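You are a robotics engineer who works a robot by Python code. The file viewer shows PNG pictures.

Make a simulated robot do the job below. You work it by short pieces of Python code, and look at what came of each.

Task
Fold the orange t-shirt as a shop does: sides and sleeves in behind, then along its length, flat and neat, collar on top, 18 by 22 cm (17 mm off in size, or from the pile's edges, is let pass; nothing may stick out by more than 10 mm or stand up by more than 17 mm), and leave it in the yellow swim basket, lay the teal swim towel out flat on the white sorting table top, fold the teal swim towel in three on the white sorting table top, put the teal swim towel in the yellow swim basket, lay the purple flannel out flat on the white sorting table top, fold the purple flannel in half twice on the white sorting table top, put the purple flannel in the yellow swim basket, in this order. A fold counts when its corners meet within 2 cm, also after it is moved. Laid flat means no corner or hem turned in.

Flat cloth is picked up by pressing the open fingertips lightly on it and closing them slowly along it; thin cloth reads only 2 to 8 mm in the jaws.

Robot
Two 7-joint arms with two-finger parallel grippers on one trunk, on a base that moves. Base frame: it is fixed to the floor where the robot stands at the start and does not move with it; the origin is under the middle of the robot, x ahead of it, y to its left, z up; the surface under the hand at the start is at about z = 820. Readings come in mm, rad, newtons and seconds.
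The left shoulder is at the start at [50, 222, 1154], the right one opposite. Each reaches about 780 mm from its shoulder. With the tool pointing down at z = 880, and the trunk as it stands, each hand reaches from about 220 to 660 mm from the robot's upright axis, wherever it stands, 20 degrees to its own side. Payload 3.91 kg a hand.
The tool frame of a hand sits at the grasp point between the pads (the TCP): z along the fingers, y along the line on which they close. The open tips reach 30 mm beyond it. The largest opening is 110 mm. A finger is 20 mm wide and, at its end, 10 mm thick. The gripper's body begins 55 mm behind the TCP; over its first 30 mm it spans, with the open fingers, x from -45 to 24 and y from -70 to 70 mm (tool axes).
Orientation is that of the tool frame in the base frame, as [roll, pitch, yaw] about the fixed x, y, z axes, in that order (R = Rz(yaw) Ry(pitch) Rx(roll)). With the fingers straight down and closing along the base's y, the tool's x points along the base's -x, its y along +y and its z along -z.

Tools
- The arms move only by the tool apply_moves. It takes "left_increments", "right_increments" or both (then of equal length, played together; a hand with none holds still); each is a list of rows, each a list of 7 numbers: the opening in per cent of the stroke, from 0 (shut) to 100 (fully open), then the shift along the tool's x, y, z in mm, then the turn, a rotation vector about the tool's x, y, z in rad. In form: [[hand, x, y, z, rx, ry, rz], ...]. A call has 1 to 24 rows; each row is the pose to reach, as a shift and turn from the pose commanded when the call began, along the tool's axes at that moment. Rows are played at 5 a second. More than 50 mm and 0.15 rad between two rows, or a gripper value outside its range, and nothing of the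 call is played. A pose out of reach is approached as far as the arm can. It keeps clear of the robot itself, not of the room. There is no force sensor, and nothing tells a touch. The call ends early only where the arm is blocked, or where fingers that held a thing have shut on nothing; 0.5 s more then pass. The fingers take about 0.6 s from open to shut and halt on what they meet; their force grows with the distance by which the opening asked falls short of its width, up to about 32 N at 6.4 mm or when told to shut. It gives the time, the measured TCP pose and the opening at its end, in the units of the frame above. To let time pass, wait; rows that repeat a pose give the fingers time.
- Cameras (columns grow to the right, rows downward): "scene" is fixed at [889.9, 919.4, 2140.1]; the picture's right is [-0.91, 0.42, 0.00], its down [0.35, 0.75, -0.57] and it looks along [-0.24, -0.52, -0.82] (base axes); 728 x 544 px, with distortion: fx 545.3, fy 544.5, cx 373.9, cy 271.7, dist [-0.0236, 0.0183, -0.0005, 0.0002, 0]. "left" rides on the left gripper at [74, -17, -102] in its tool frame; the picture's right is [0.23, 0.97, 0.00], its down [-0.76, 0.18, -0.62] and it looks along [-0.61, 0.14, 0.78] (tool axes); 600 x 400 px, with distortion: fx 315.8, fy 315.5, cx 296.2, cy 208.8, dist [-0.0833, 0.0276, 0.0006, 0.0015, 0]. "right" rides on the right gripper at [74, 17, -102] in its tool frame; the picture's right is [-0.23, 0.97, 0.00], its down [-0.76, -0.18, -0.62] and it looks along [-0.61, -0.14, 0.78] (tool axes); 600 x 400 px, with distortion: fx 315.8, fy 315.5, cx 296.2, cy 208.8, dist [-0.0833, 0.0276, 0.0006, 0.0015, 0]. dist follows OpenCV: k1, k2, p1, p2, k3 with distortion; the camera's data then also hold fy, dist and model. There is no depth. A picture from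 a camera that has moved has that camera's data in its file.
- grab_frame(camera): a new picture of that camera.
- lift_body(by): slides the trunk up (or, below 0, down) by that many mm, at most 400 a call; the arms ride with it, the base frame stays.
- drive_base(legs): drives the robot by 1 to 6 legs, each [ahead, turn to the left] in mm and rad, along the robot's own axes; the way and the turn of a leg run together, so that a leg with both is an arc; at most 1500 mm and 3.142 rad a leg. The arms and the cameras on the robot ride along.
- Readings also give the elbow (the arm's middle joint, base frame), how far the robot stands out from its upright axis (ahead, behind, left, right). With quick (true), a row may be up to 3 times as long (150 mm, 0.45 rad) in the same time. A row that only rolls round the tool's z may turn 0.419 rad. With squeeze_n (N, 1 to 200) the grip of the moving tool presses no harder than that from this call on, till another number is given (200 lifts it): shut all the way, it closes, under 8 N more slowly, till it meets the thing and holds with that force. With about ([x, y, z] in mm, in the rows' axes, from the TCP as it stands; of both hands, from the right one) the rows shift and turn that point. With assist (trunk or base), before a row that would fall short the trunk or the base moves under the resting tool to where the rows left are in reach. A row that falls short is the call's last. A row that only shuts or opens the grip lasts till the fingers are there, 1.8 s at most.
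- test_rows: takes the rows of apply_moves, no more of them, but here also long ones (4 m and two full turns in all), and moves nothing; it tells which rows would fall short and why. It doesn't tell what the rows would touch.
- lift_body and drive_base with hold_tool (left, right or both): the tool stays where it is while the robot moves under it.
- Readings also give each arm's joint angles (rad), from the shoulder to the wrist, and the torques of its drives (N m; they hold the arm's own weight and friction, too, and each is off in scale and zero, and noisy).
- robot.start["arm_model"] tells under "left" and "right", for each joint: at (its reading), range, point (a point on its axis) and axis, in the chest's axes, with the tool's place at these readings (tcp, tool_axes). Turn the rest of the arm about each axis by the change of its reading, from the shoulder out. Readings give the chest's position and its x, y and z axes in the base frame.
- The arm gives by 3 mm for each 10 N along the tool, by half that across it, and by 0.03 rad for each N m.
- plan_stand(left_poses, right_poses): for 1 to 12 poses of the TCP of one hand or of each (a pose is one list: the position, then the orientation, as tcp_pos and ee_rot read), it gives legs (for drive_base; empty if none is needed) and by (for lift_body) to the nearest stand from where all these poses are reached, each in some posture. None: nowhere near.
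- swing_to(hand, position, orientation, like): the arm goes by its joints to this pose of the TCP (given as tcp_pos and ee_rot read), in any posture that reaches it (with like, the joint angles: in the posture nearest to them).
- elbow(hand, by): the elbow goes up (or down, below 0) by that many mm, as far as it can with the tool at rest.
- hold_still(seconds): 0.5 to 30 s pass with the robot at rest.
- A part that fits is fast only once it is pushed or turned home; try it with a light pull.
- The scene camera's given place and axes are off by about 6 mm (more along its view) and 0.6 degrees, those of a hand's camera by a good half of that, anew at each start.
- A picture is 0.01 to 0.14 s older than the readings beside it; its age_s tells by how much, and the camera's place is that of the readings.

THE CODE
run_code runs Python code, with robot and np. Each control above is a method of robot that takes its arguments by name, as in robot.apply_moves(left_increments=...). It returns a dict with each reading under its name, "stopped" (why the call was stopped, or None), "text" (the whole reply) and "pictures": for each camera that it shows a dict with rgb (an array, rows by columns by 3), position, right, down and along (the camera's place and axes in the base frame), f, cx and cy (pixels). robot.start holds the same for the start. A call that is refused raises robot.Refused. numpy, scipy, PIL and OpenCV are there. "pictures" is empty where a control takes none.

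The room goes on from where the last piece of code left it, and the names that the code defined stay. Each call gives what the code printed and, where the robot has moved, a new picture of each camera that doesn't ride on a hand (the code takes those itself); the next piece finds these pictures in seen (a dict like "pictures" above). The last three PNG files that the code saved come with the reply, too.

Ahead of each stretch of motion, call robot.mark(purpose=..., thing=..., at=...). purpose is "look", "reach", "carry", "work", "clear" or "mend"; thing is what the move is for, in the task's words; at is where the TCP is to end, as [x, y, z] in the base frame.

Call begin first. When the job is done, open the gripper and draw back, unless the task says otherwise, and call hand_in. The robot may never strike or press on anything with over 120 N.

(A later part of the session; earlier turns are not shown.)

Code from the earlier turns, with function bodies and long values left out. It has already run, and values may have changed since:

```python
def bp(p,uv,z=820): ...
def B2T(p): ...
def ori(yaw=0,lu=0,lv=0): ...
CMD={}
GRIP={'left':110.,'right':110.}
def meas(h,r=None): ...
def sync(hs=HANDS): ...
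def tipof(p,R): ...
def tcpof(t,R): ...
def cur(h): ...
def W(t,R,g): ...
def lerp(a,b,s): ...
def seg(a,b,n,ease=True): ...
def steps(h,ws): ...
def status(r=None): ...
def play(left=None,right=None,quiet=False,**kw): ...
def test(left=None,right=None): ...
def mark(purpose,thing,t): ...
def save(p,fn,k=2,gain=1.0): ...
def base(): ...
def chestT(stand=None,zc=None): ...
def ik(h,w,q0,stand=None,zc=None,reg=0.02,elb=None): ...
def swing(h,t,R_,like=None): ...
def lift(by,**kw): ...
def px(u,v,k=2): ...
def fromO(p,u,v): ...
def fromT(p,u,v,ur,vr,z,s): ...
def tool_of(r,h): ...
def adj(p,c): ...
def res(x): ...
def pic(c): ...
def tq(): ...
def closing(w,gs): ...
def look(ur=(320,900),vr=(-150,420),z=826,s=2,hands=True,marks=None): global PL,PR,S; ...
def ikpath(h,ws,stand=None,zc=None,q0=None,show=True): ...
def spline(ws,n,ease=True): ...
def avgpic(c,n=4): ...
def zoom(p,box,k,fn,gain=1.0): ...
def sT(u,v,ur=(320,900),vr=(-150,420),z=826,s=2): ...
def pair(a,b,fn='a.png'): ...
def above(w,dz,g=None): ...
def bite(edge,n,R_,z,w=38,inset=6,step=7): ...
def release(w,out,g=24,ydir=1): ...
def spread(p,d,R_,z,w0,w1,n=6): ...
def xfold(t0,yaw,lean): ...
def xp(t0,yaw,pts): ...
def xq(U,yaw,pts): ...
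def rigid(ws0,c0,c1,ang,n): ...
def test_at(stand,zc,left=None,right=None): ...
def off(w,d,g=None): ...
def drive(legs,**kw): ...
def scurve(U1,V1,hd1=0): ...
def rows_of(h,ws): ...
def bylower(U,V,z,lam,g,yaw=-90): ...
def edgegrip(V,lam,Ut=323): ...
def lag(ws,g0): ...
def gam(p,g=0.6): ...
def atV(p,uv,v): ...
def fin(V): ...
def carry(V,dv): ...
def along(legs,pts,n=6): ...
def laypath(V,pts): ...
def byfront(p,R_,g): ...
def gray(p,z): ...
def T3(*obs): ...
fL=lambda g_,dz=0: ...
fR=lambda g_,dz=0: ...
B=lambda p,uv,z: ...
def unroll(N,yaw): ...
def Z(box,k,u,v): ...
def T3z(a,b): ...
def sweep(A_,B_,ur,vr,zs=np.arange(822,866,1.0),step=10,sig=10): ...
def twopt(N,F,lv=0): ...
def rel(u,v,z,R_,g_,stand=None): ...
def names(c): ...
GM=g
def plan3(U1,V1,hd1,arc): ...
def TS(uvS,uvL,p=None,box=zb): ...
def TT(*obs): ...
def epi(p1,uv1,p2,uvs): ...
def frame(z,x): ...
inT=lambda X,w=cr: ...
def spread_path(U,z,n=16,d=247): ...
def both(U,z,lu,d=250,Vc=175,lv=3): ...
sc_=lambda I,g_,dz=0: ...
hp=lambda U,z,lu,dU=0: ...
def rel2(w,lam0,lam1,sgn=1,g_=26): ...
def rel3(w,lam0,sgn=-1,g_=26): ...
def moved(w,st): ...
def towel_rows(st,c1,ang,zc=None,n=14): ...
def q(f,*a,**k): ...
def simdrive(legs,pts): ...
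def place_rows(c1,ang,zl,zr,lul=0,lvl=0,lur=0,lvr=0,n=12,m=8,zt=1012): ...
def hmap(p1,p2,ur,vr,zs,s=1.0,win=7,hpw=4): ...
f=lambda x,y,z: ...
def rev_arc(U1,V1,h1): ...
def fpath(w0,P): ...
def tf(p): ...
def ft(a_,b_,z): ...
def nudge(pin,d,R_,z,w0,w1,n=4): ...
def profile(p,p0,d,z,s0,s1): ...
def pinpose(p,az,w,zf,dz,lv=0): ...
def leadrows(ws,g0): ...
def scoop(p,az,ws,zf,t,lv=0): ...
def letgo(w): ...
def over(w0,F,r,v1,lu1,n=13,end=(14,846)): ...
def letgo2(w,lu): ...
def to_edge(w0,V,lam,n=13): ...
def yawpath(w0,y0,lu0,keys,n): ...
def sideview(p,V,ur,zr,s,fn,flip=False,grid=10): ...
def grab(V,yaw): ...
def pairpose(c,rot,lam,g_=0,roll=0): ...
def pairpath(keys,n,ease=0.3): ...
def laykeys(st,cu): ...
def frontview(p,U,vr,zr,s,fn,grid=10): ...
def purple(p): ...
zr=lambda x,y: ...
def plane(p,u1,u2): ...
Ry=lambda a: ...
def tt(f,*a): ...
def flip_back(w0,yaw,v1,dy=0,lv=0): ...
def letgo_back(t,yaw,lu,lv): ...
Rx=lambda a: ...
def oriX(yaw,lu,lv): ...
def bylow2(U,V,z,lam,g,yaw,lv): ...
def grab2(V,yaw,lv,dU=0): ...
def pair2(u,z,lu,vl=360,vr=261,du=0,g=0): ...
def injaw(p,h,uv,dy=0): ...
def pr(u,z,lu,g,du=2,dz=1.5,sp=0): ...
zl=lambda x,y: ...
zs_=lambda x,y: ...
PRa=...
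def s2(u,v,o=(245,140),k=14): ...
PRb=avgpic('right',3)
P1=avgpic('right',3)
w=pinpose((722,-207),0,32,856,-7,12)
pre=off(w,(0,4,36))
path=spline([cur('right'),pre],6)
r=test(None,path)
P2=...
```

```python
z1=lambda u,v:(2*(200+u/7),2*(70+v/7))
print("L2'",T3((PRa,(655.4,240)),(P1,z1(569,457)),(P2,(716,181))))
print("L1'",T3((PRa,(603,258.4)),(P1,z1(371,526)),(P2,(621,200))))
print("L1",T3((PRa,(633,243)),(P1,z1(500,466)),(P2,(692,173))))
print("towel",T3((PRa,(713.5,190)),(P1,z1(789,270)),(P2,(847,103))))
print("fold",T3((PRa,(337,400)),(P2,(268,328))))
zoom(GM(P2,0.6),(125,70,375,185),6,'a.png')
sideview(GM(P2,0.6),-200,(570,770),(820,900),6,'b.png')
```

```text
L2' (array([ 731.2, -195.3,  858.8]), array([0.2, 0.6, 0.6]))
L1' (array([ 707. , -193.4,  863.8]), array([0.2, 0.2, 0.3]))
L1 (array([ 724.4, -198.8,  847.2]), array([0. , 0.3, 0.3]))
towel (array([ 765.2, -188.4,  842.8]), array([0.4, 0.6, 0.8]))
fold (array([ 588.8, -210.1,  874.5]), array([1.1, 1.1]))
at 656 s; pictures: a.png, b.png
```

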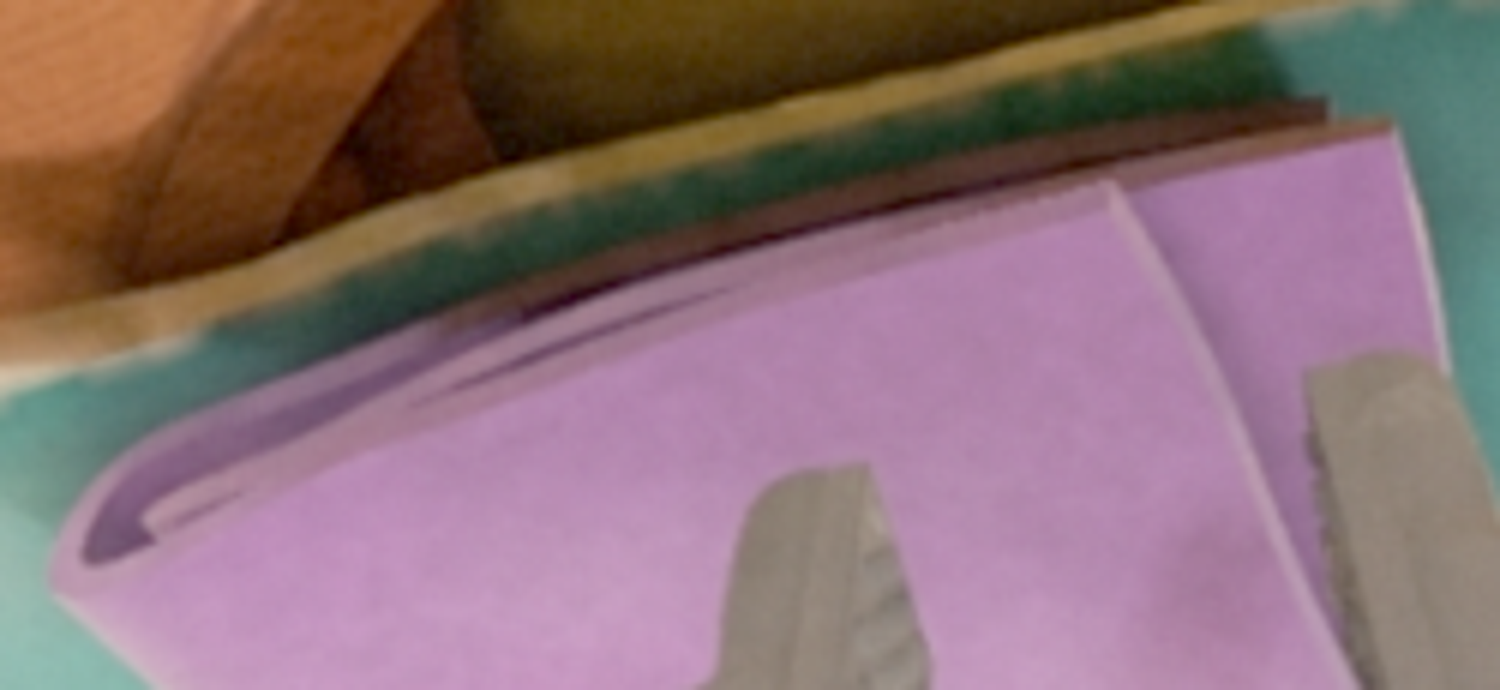

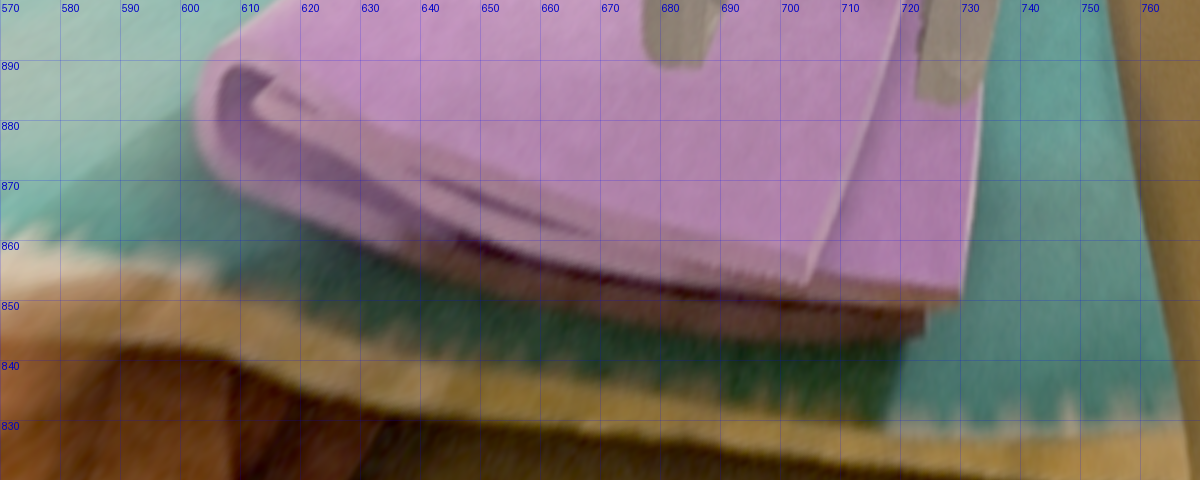

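```python
w=pinpose((721.5,-211),0,32,858,-9,12)
Rn=w[1]; yv=Rn[:,1]*np.sign(Rn[0,1]); pinp=w[0]+yv*16
print(w[0],pinp,yv)
mark('mend','purple flannel',w[0])
path=spline([cur('right'),off(w,(0,0,10)),w],5)
r=test(None,path)
if 'every row' in r['text']:
    play(None,path,quiet=True)
    P3=avgpic('right',3); zoom(GM(P3,0.6),(125,70,400,200),5,'a.png'); status()
```

```text
[ 705.5 -211.   862.5] [ 721.14613595 -211.35109168  859.17206304] [ 0.9778835  -0.02194323 -0.20799606]
right hand would fall short: row 4, 5 (row 4: joint 4 at its end (1 is at the shoulder); short by 9.0 mm and 0.017 rad; no clear posture reaches the last pose from here; it does with the base 100.0 mm ahead and 0.0 to the left; it does with the tool turned by [-0.192, -0.157, 0.07] rad about the base axes; with assist the robot looks for a place from which the rows are in reach)
at 656 s; pictures: scene
```

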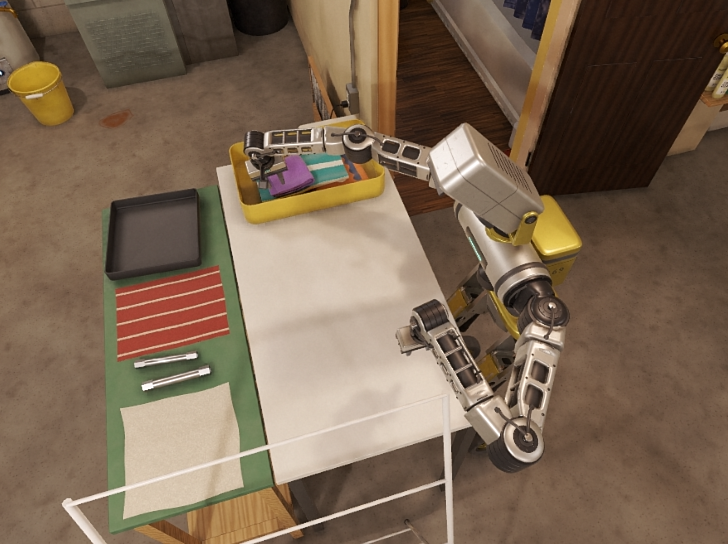

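```python
for lv in (15,17,19,21):
    w=pinpose((721.5,-212),0,32,858.5,-9,lv); Rn=w[1]; yv=Rn[:,1]*np.sign(Rn[0,1]); pinp=w[0]+yv*16
    path=spline([cur('right'),off(w,(0,0,10)),w],5)+[W(pinp-yv*8-[0,0,4],Rn,16)]
    print(lv,tt(test,None,path), yv.round(3))
```

```text
15 right hand would fall short: row 6 (row 6: the arm is stretched; short by 8.0 mm and 0.0 rad; no clear posture reaches the last pose from here; it does with the base 100. [ 0.978 -0.027 -0.207]
17 right hand would fall short: row 6 (row 6: the arm is stretched; short by 3.0 mm and 0.0 rad; the last pose is in reach with the trunk moved by -50.0 mm; with assist the  [ 0.978 -0.031 -0.206]
19 every row is in reach [ 0.978 -0.035 -0.206]
21 every row is in reach [ 0.978 -0.038 -0.205]
at 656 s; pictures: scene
```

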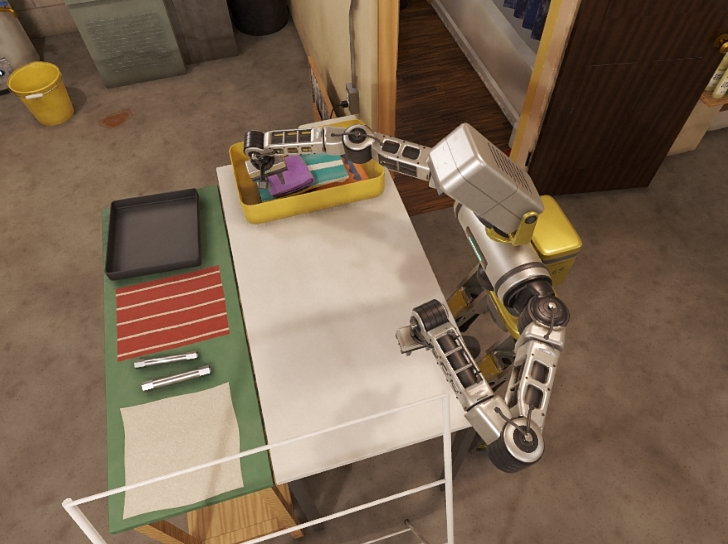

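```python
w=pinpose((721.5,-212),0,32,859.5,-9,20); Rn=w[1]; yv=Rn[:,1]*np.sign(Rn[0,1]); pinp=w[0]+yv*16
mark('mend','purple flannel',w[0])
path=spline([cur('right'),off(w,(0,0,10)),w],5)
r=test(None,path); print(steps('right',path))
if 'every row' in r['text']:
    play(None,path,quiet=True)
    P3=avgpic('right',3); zoom(GM(P3,0.6),(110,70,400,230),5,'a.png'); status()
```

```text
every row is in reach
(np.float64(9.727568036381058), 0.04354132442929911)
left tip [495.  499.8 964.9] err [ 0.6 -0.1 -0.1] rot err 0.0 w 38.5 q [ 1.68  0.97 -1.4   2.35  1.83 -1.54 -0.17] elbow [ 428.  816. 1136.]
right tip [ 705.7 -212.4  863.9] err [ 0.2 -0.4 -0.1] rot err 0.002 w 31.8 q [ 1.58  0.72 -1.95  0.5  -1.63  1.53 -1.78] elbow [ 479.  -47. 1107.]
t 657.2 chest [ 195.  359. 1112.] stopped None
at 657 s; pictures: scene, a.png
```

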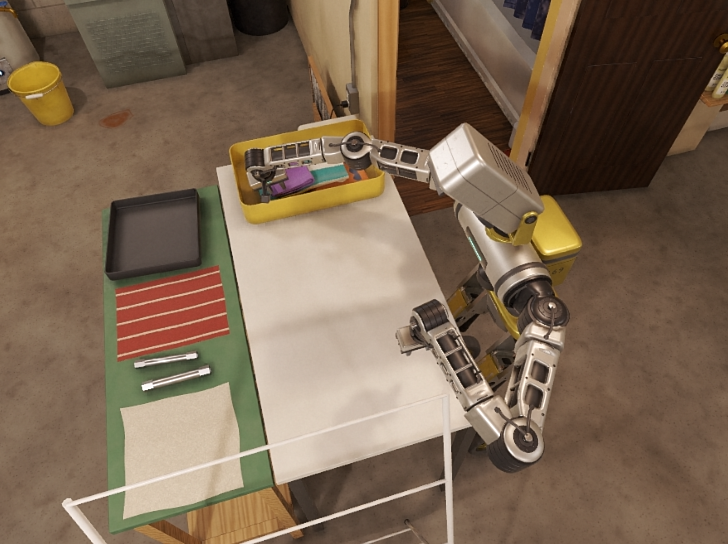

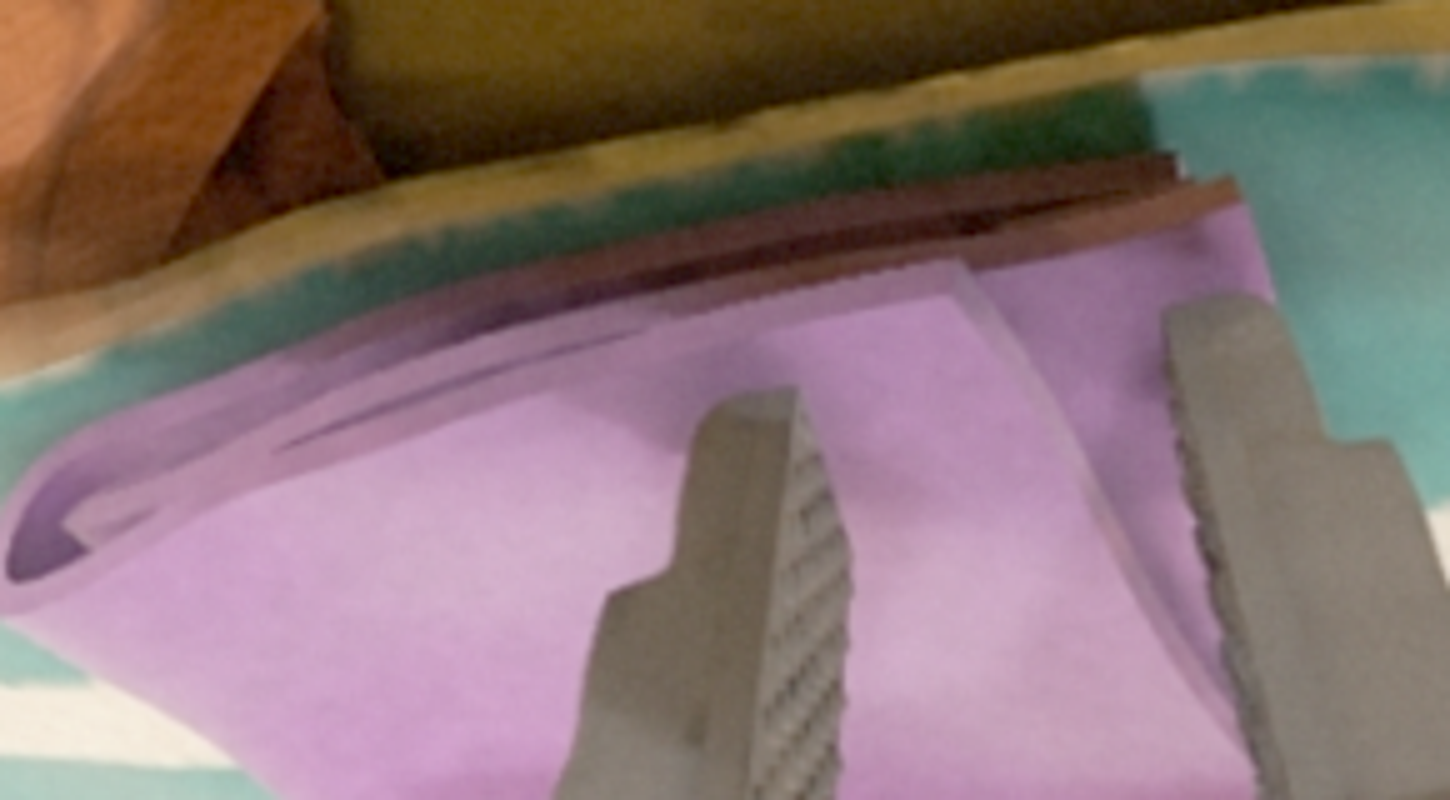

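```python
z3=lambda u,v:(2*(110+u/5),2*(70+v/5))
def atV(p,uv,V):
    a=B2T(bp(p,px(*uv),850)[0]); b=B2T(bp(p,px(*uv),870)[0]); s=(V-a[1])/(b[1]-a[1]); return (a+s*(b-a)).round(1)
print("L2'",atV(P3,z3(1232,176),-195.3),"L1'",atV(P3,z3(960,260),-193.4),"L1",atV(P3,z3(1174,153),-198.8))
print("L1' top",atV(P3,z3(950,295),-193.4),"L2' top",atV(P3,z3(1245,203),-195.3))
sideview(GM(P3,0.6),-195,(590,770),(820,900),7,'b.png')
```

```text
L2' [ 729.5 -195.3  851.4] L1' [ 706.9 -193.4  860.3] L1 [ 723.8 -198.8  843.8]
L1' top [ 706.4 -193.4  864.3] L2' top [ 730.6 -195.3  854.9]
at 657 s; pictures: b.png
```

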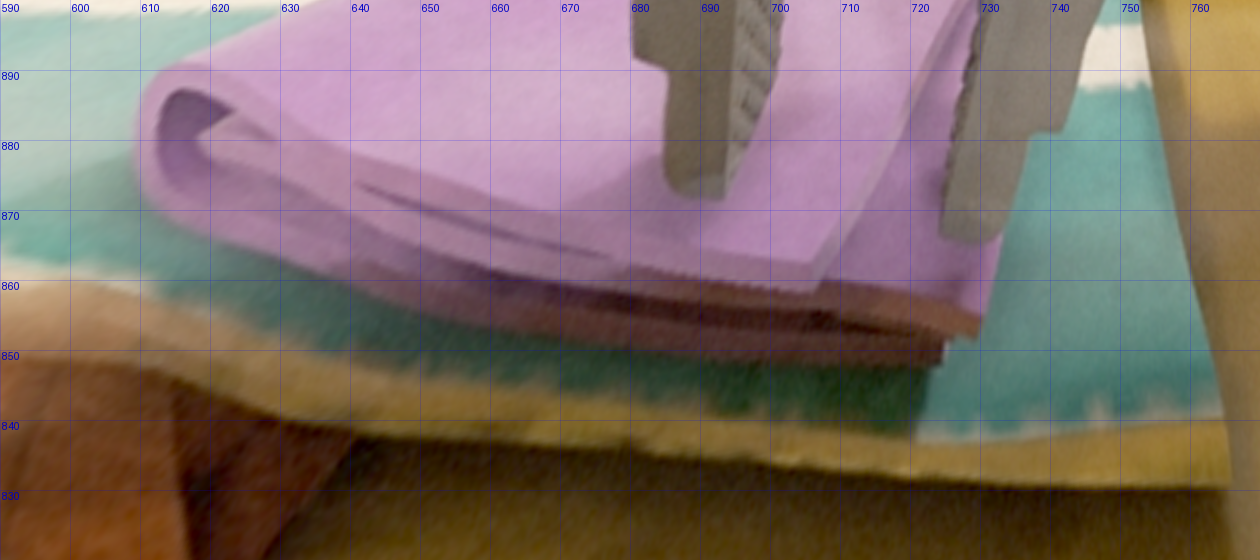

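```python
w2=pinpose((721.5,-212),0,32,859.5,-7,20); Rn=w2[1]; yv=Rn[:,1]*np.sign(Rn[0,1]); pinp=w2[0]+yv*16
rows=[W(pinp-yv*16,Rn,32),W(pinp-yv*14,Rn,32),W(pinp-yv*12,Rn,28),W(pinp-yv*12,Rn,24)]
mark('mend','purple flannel',rows[-1][0])
r=test(None,rows)
if 'every row' in r['text']:
    play(None,rows,quiet=True)
    P4=avgpic('right',3); zoom(GM(P4,0.6),(110,70,400,230),5,'a.png'); status()
    sideview(GM(P4,0.6),-195,(590,770),(820,900),7,'b.png')
```

```text
every row is in reach
left tip [494.9 499.9 964.9] err [ 0.5 -0.  -0.1] rot err 0.0 w 38.5 q [ 1.68  0.97 -1.4   2.35  1.83 -1.54 -0.17] elbow [ 428.  816. 1136.]
right tip [ 709.6 -212.6  862.3] err [ 0.2 -0.5 -0.1] rot err 0.004 w 22.9 q [ 1.6   0.78 -1.95  0.6  -1.64  1.49 -1.74] elbow [ 470.  -59. 1111.]
t 658.6 chest [ 195.  359. 1112.] stopped None
at 659 s; pictures: scene, a.png, b.png
```

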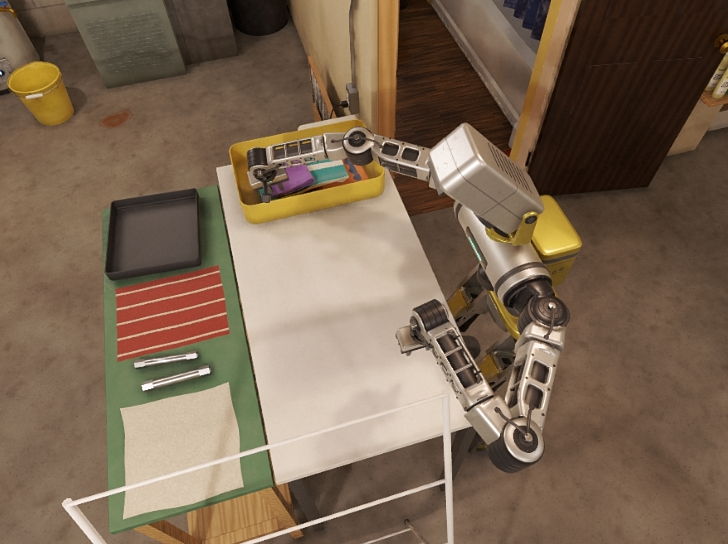

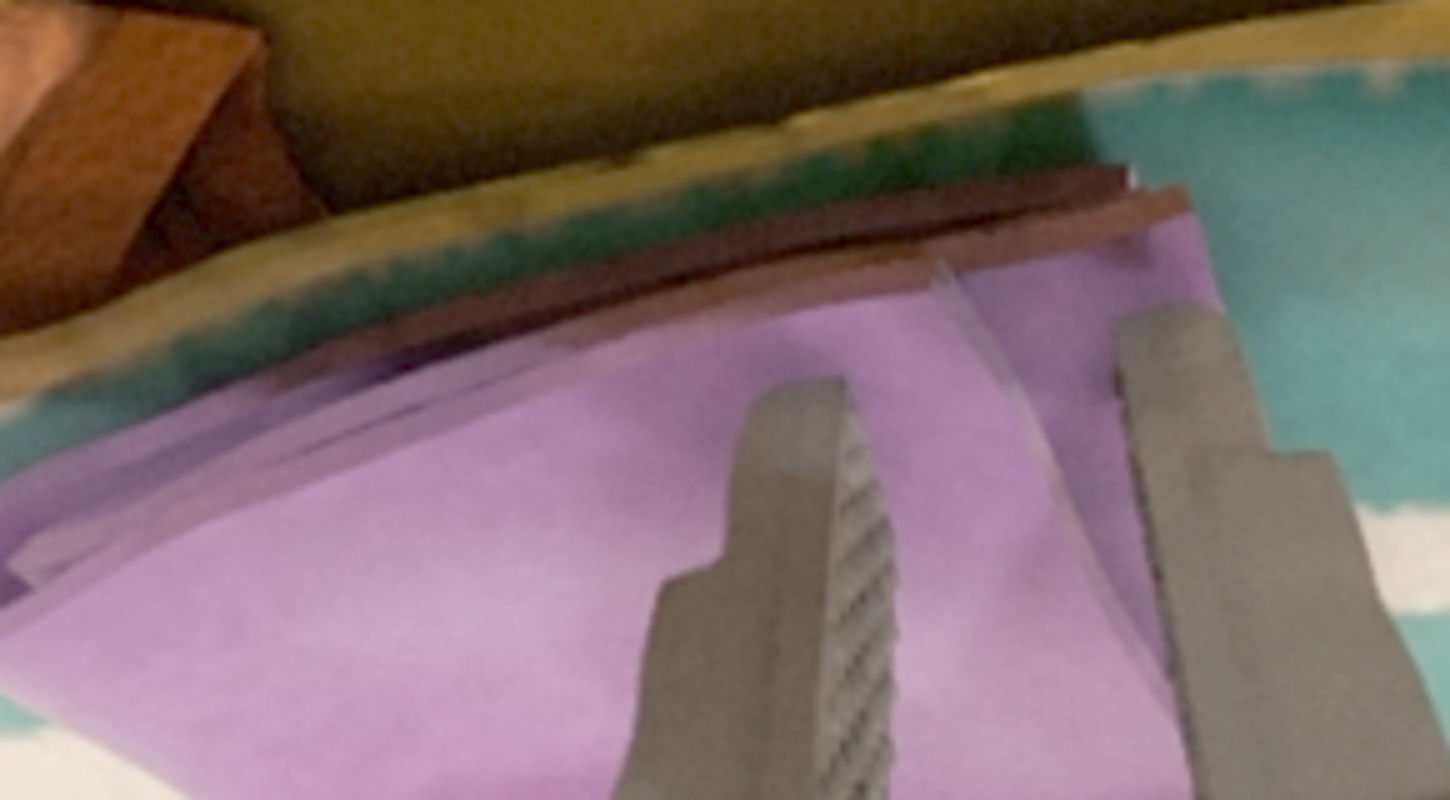

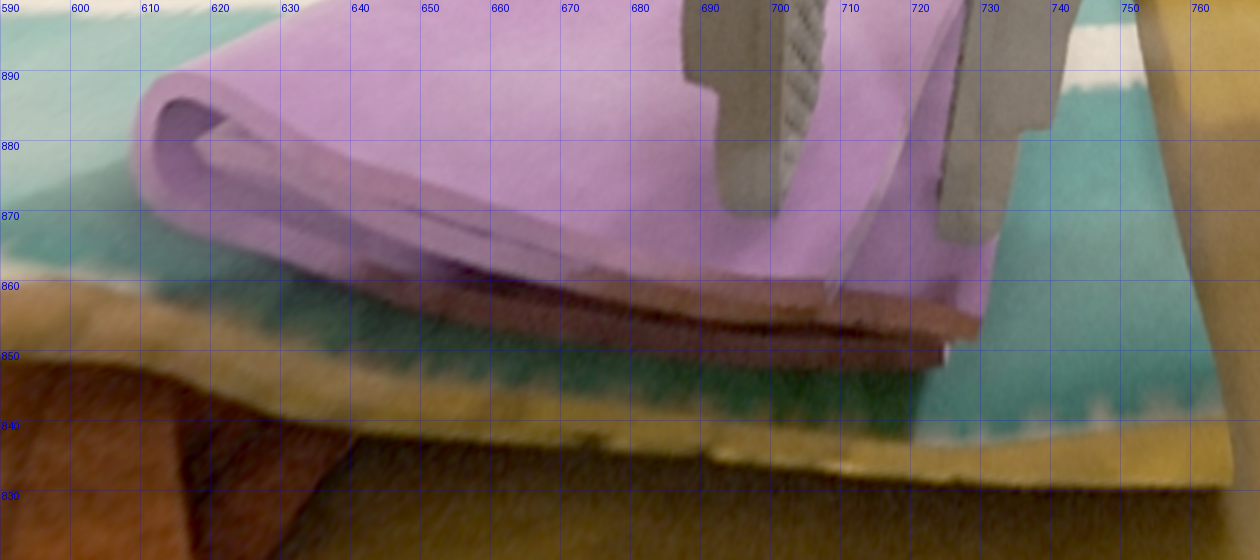

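```python
w3=pinpose((722,-212),0,23,856.5,-4.3,20); Rn=w3[1]; yv=Rn[:,1]*np.sign(Rn[0,1]); pinp=w3[0]+yv*11.5
print(w3[0],yv,(pinp-yv*23))
rows=[W(pinp-yv*11.5,Rn,24),W(pinp-yv*9.7,Rn,24),W(pinp-yv*7.5,Rn,20),W(pinp-yv*7.5,Rn,16)]
mark('mend','purple flannel',rows[-1][0])
r=test(None,rows)
if 'every row' in r['text']:
    play(None,rows,quiet=True)
    P5=avgpic('right',3); zoom(GM(P5,0.6),(110,70,400,230),5,'a.png'); status()
    sideview(GM(P5,0.6),-195,(590,770),(820,900),7,'b.png')
```

```text
[ 710.5  -212.    858.65] [ 0.99170196 -0.02235469 -0.12659976] [ 699.0954275  -211.74292108  860.10589719]
every row is in reach
left tip [494.8 499.9 964.9] err [ 0.4 -0.  -0.1] rot err 0.0 w 38.5 q [ 1.68  0.97 -1.4   2.35  1.83 -1.54 -0.17] elbow [ 428.  816. 1136.]
right tip [ 714.8 -212.2  857.8] err [ 0.3 -0.1 -0.4] rot err 0.004 w 14.4 q [ 1.59  0.78 -1.94  0.6  -1.64  1.46 -1.72] elbow [ 469.  -59. 1110.]
t 660.0 chest [ 195.  359. 1112.] stopped None
at 660 s; pictures: scene, a.png, b.png
```

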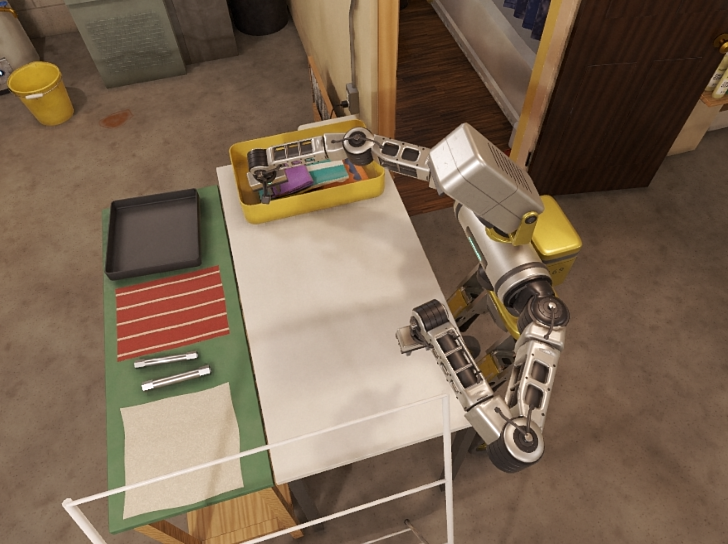

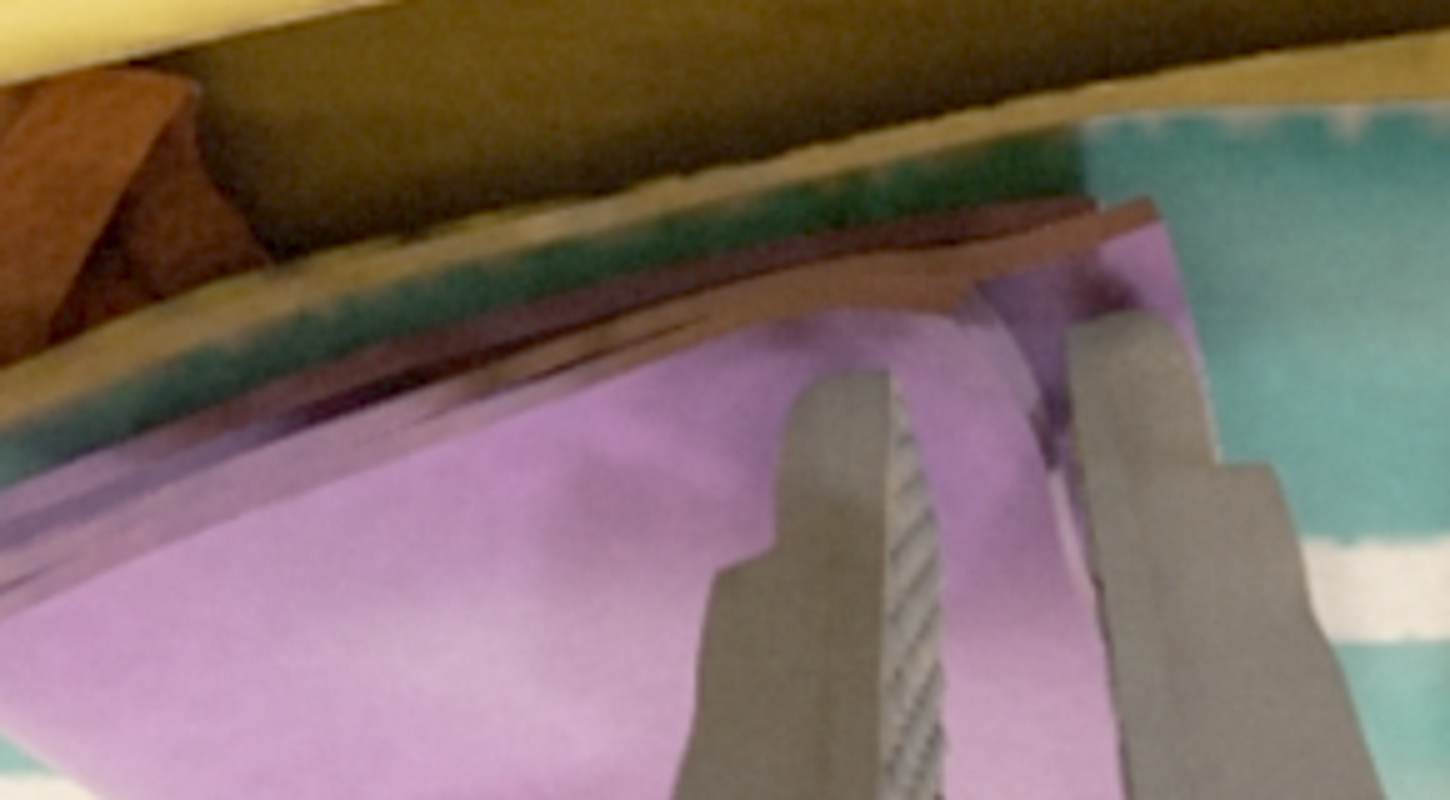

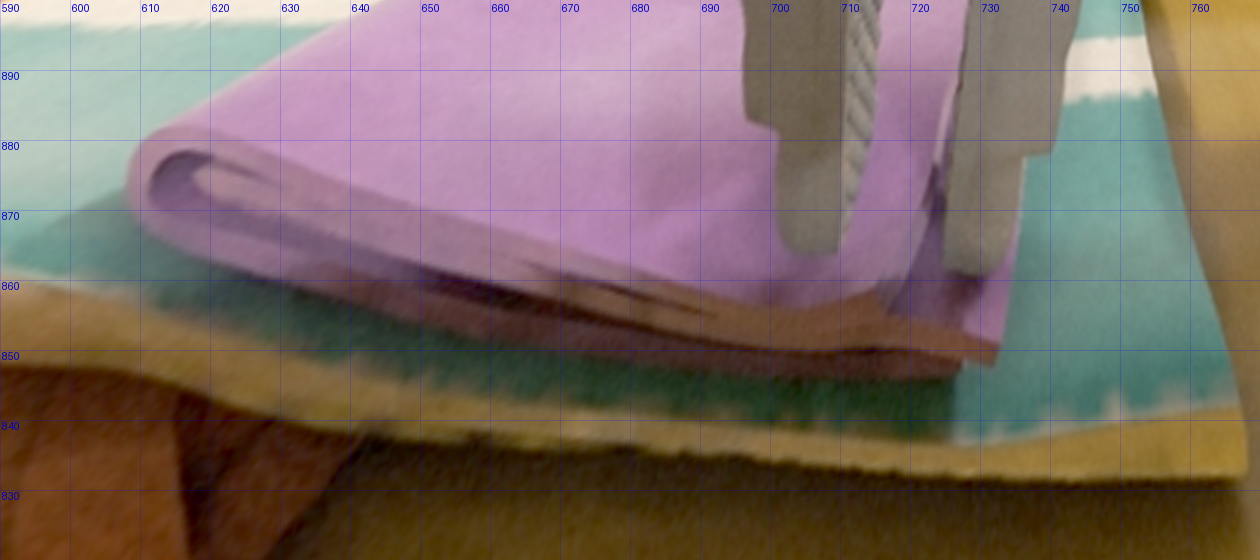

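```python
c=cur('right')
rows=[off(c,(0.5,0,3),16),off(c,(0.7,0,8),16),off(c,(0.7,0,16),16),off(c,(-1,3,28),16),off(c,(-5,7,38),30)]
mark('clear','purple flannel',rows[-1][0])
r=test(None,rows)
if 'every row' in r['text']:
    play(None,rows,quiet=True)
    P6=avgpic('right',4); zoom(GM(P6,0.6),(110,50,400,210),5,'a.png'); status()
    sideview(GM(P6,0.6),-195,(590,770),(820,900),7,'b.png')
```

```text
every row is in reach
left tip [495.  499.9 964.9] err [ 0.6 -0.  -0.1] rot err 0.0 w 38.5 q [ 1.68  0.97 -1.4   2.35  1.83 -1.54 -0.17] elbow [ 428.  816. 1136.]
right tip [ 709.6 -205.   896.2] err [0.1 0.1 0. ] rot err 0.004 w 30.0 q [ 1.7   0.84 -1.95  0.74 -1.67  1.54 -1.68] elbow [ 457.  -72. 1132.]
t 661.6 chest [ 195.  359. 1112.] stopped None
at 662 s; pictures: scene, a.png, b.png
```

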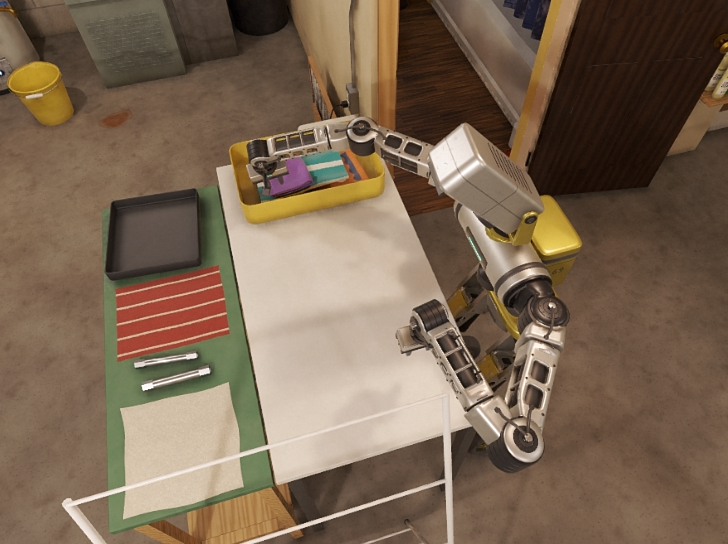

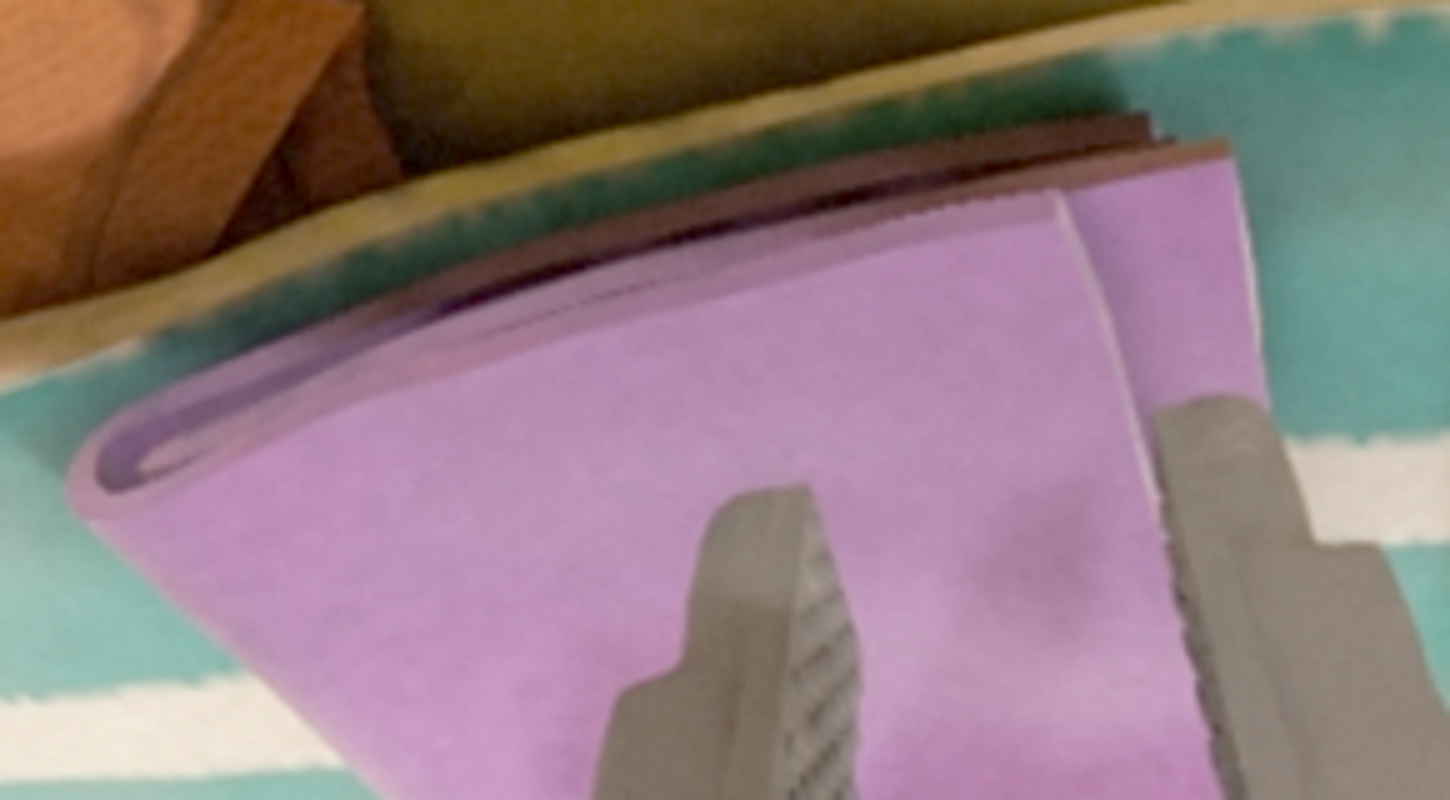

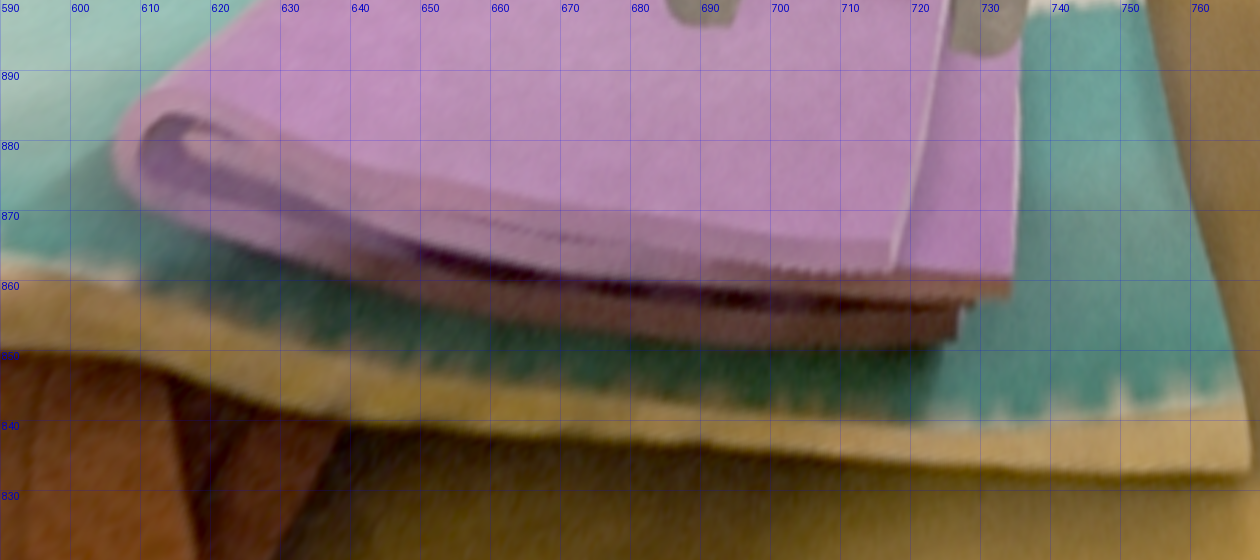

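```python
w3=pinpose((727,-212),0,26,856.5,-4.8,21); Rn=w3[1]; yv=Rn[:,1]*np.sign(Rn[0,1]); pinp=w3[0]+yv*12.6
land=W(pinp-yv*12.6,Rn,26)
path=spline([cur('right'),off(land,(0,0,12)),land],5)
rows=[land,W(pinp-yv*10.8,Rn,26),W(pinp-yv*9,Rn,22),W(pinp-yv*8.2,Rn,18),W(pinp-yv*8.2,Rn,18)]
mark('mend','purple flannel',rows[-1][0])
r=test(None,path+rows)
if 'every row' in r['text']:
    play(None,path+rows,quiet=True)
    P7=avgpic('right',3); zoom(GM(P7,0.6),(110,70,400,230),5,'a.png'); status()
    sideview(GM(P7,0.6),-195,(590,770),(820,900),7,'b.png')
```

```text
every row is in reach
left tip [494.9 499.9 964.9] err [ 0.5 -0.  -0.1] rot err 0.0 w 38.5 q [ 1.68  0.97 -1.4   2.35  1.83 -1.54 -0.17] elbow [ 428.  816. 1136.]
right tip [ 718.5 -212.5  858.7] err [ 0.1 -0.4  0.4] rot err 0.005 w 16.3 q [ 1.58  0.75 -1.93  0.56 -1.65  1.46 -1.73] elbow [ 474.  -54. 1108.]
t 664.0 chest [ 195.  359. 1112.] stopped None
at 665 s; pictures: scene, a.png, b.png
```

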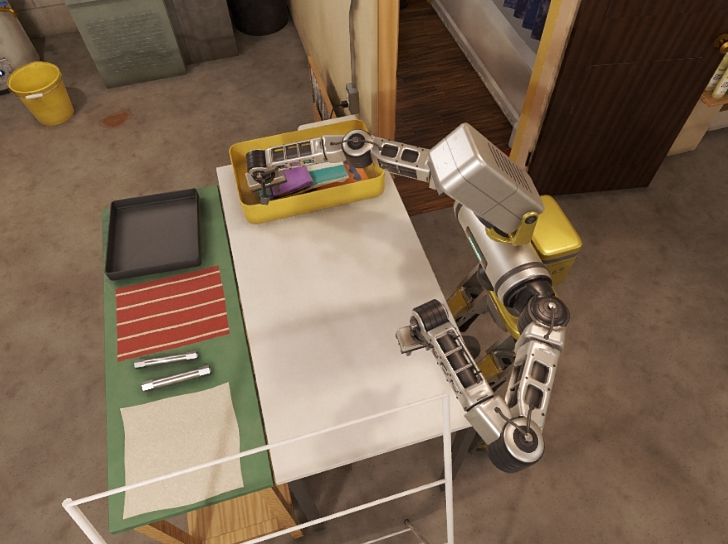

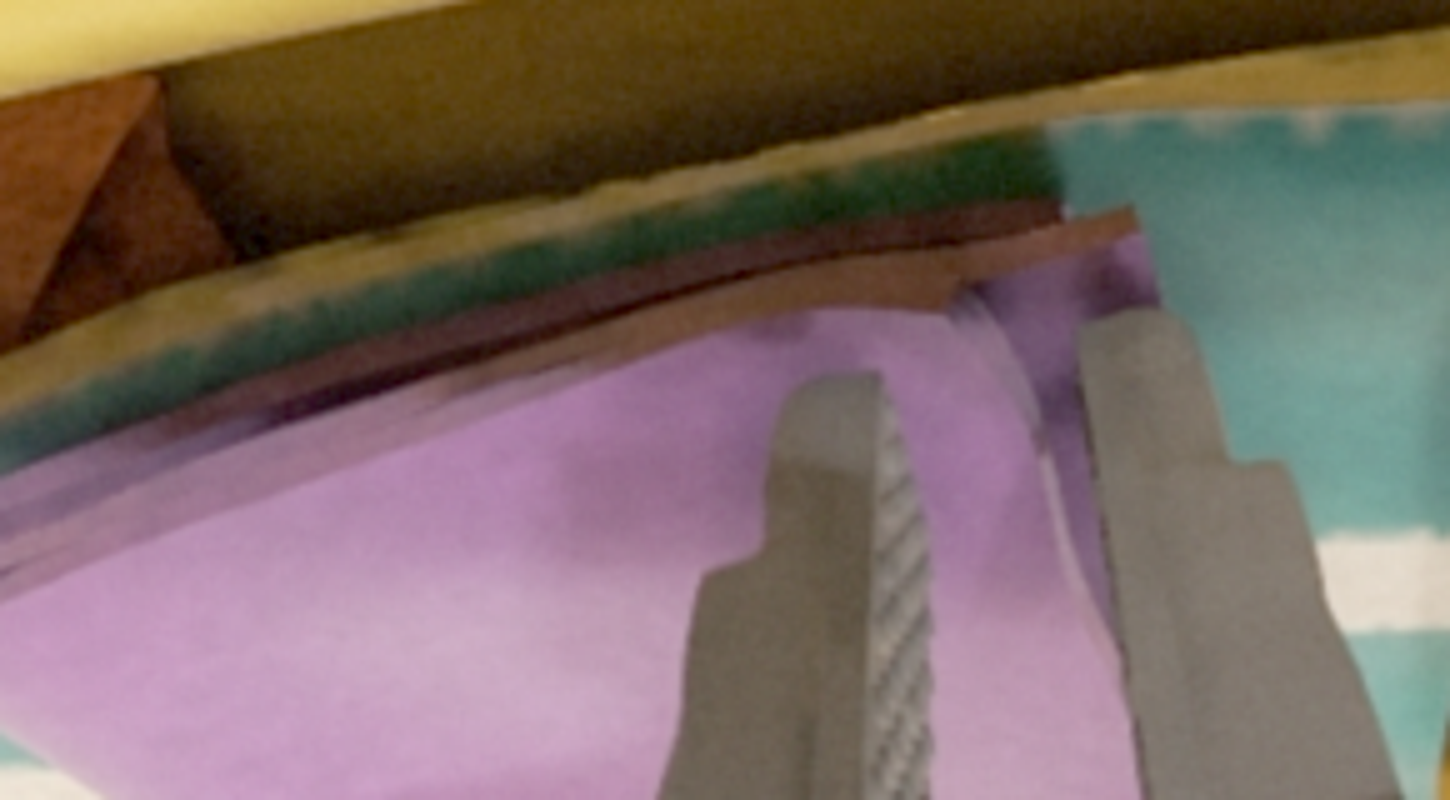

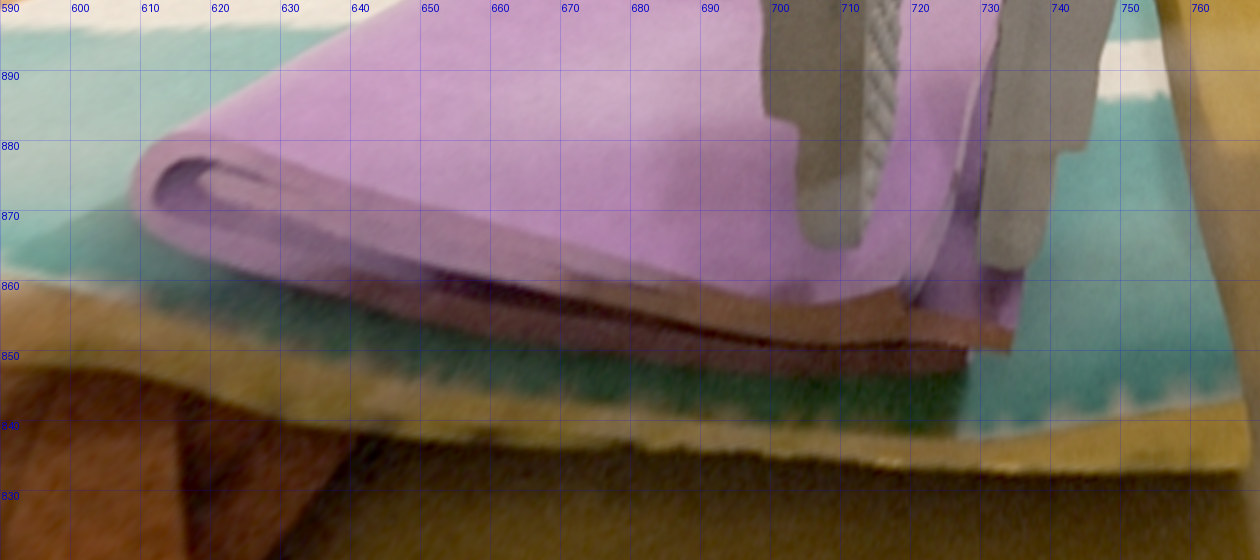

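```python
c=cur('right')
rows=[off(c,(0.6,0,2.5),18),off(c,(1,0,6),18),off(c,(1,0,12),18),off(c,(1,1,22),18),off(c,(1,4,32),30)]
mark('clear','purple flannel',rows[-1][0])
r=test(None,rows)
if 'every row' in r['text']:
    play(None,rows,quiet=True)
    P8=avgpic('right',6); zoom(GM(P8,0.6),(270,55,370,125),14,'a.png'); status()
    sideview(GM(P8,0.6),-195,(590,770),(820,900),7,'b.png')
```

```text
every row is in reach
left tip [494.7 500.  964.9] err [ 0.4  0.1 -0.1] rot err 0.0 w 38.5 q [ 1.68  0.97 -1.4   2.35  1.83 -1.54 -0.17] elbow [ 428.  816. 1136.]
right tip [ 719.3 -208.   890.2] err [-0.   0.1 -0.1] rot err 0.003 w 30.3 q [ 1.66  0.78 -1.94  0.62 -1.67  1.52 -1.72] elbow [ 470.  -58. 1124.]
t 666.2 chest [ 195.  359. 1112.] stopped None
at 666 s; pictures: scene, a.png, b.png
```

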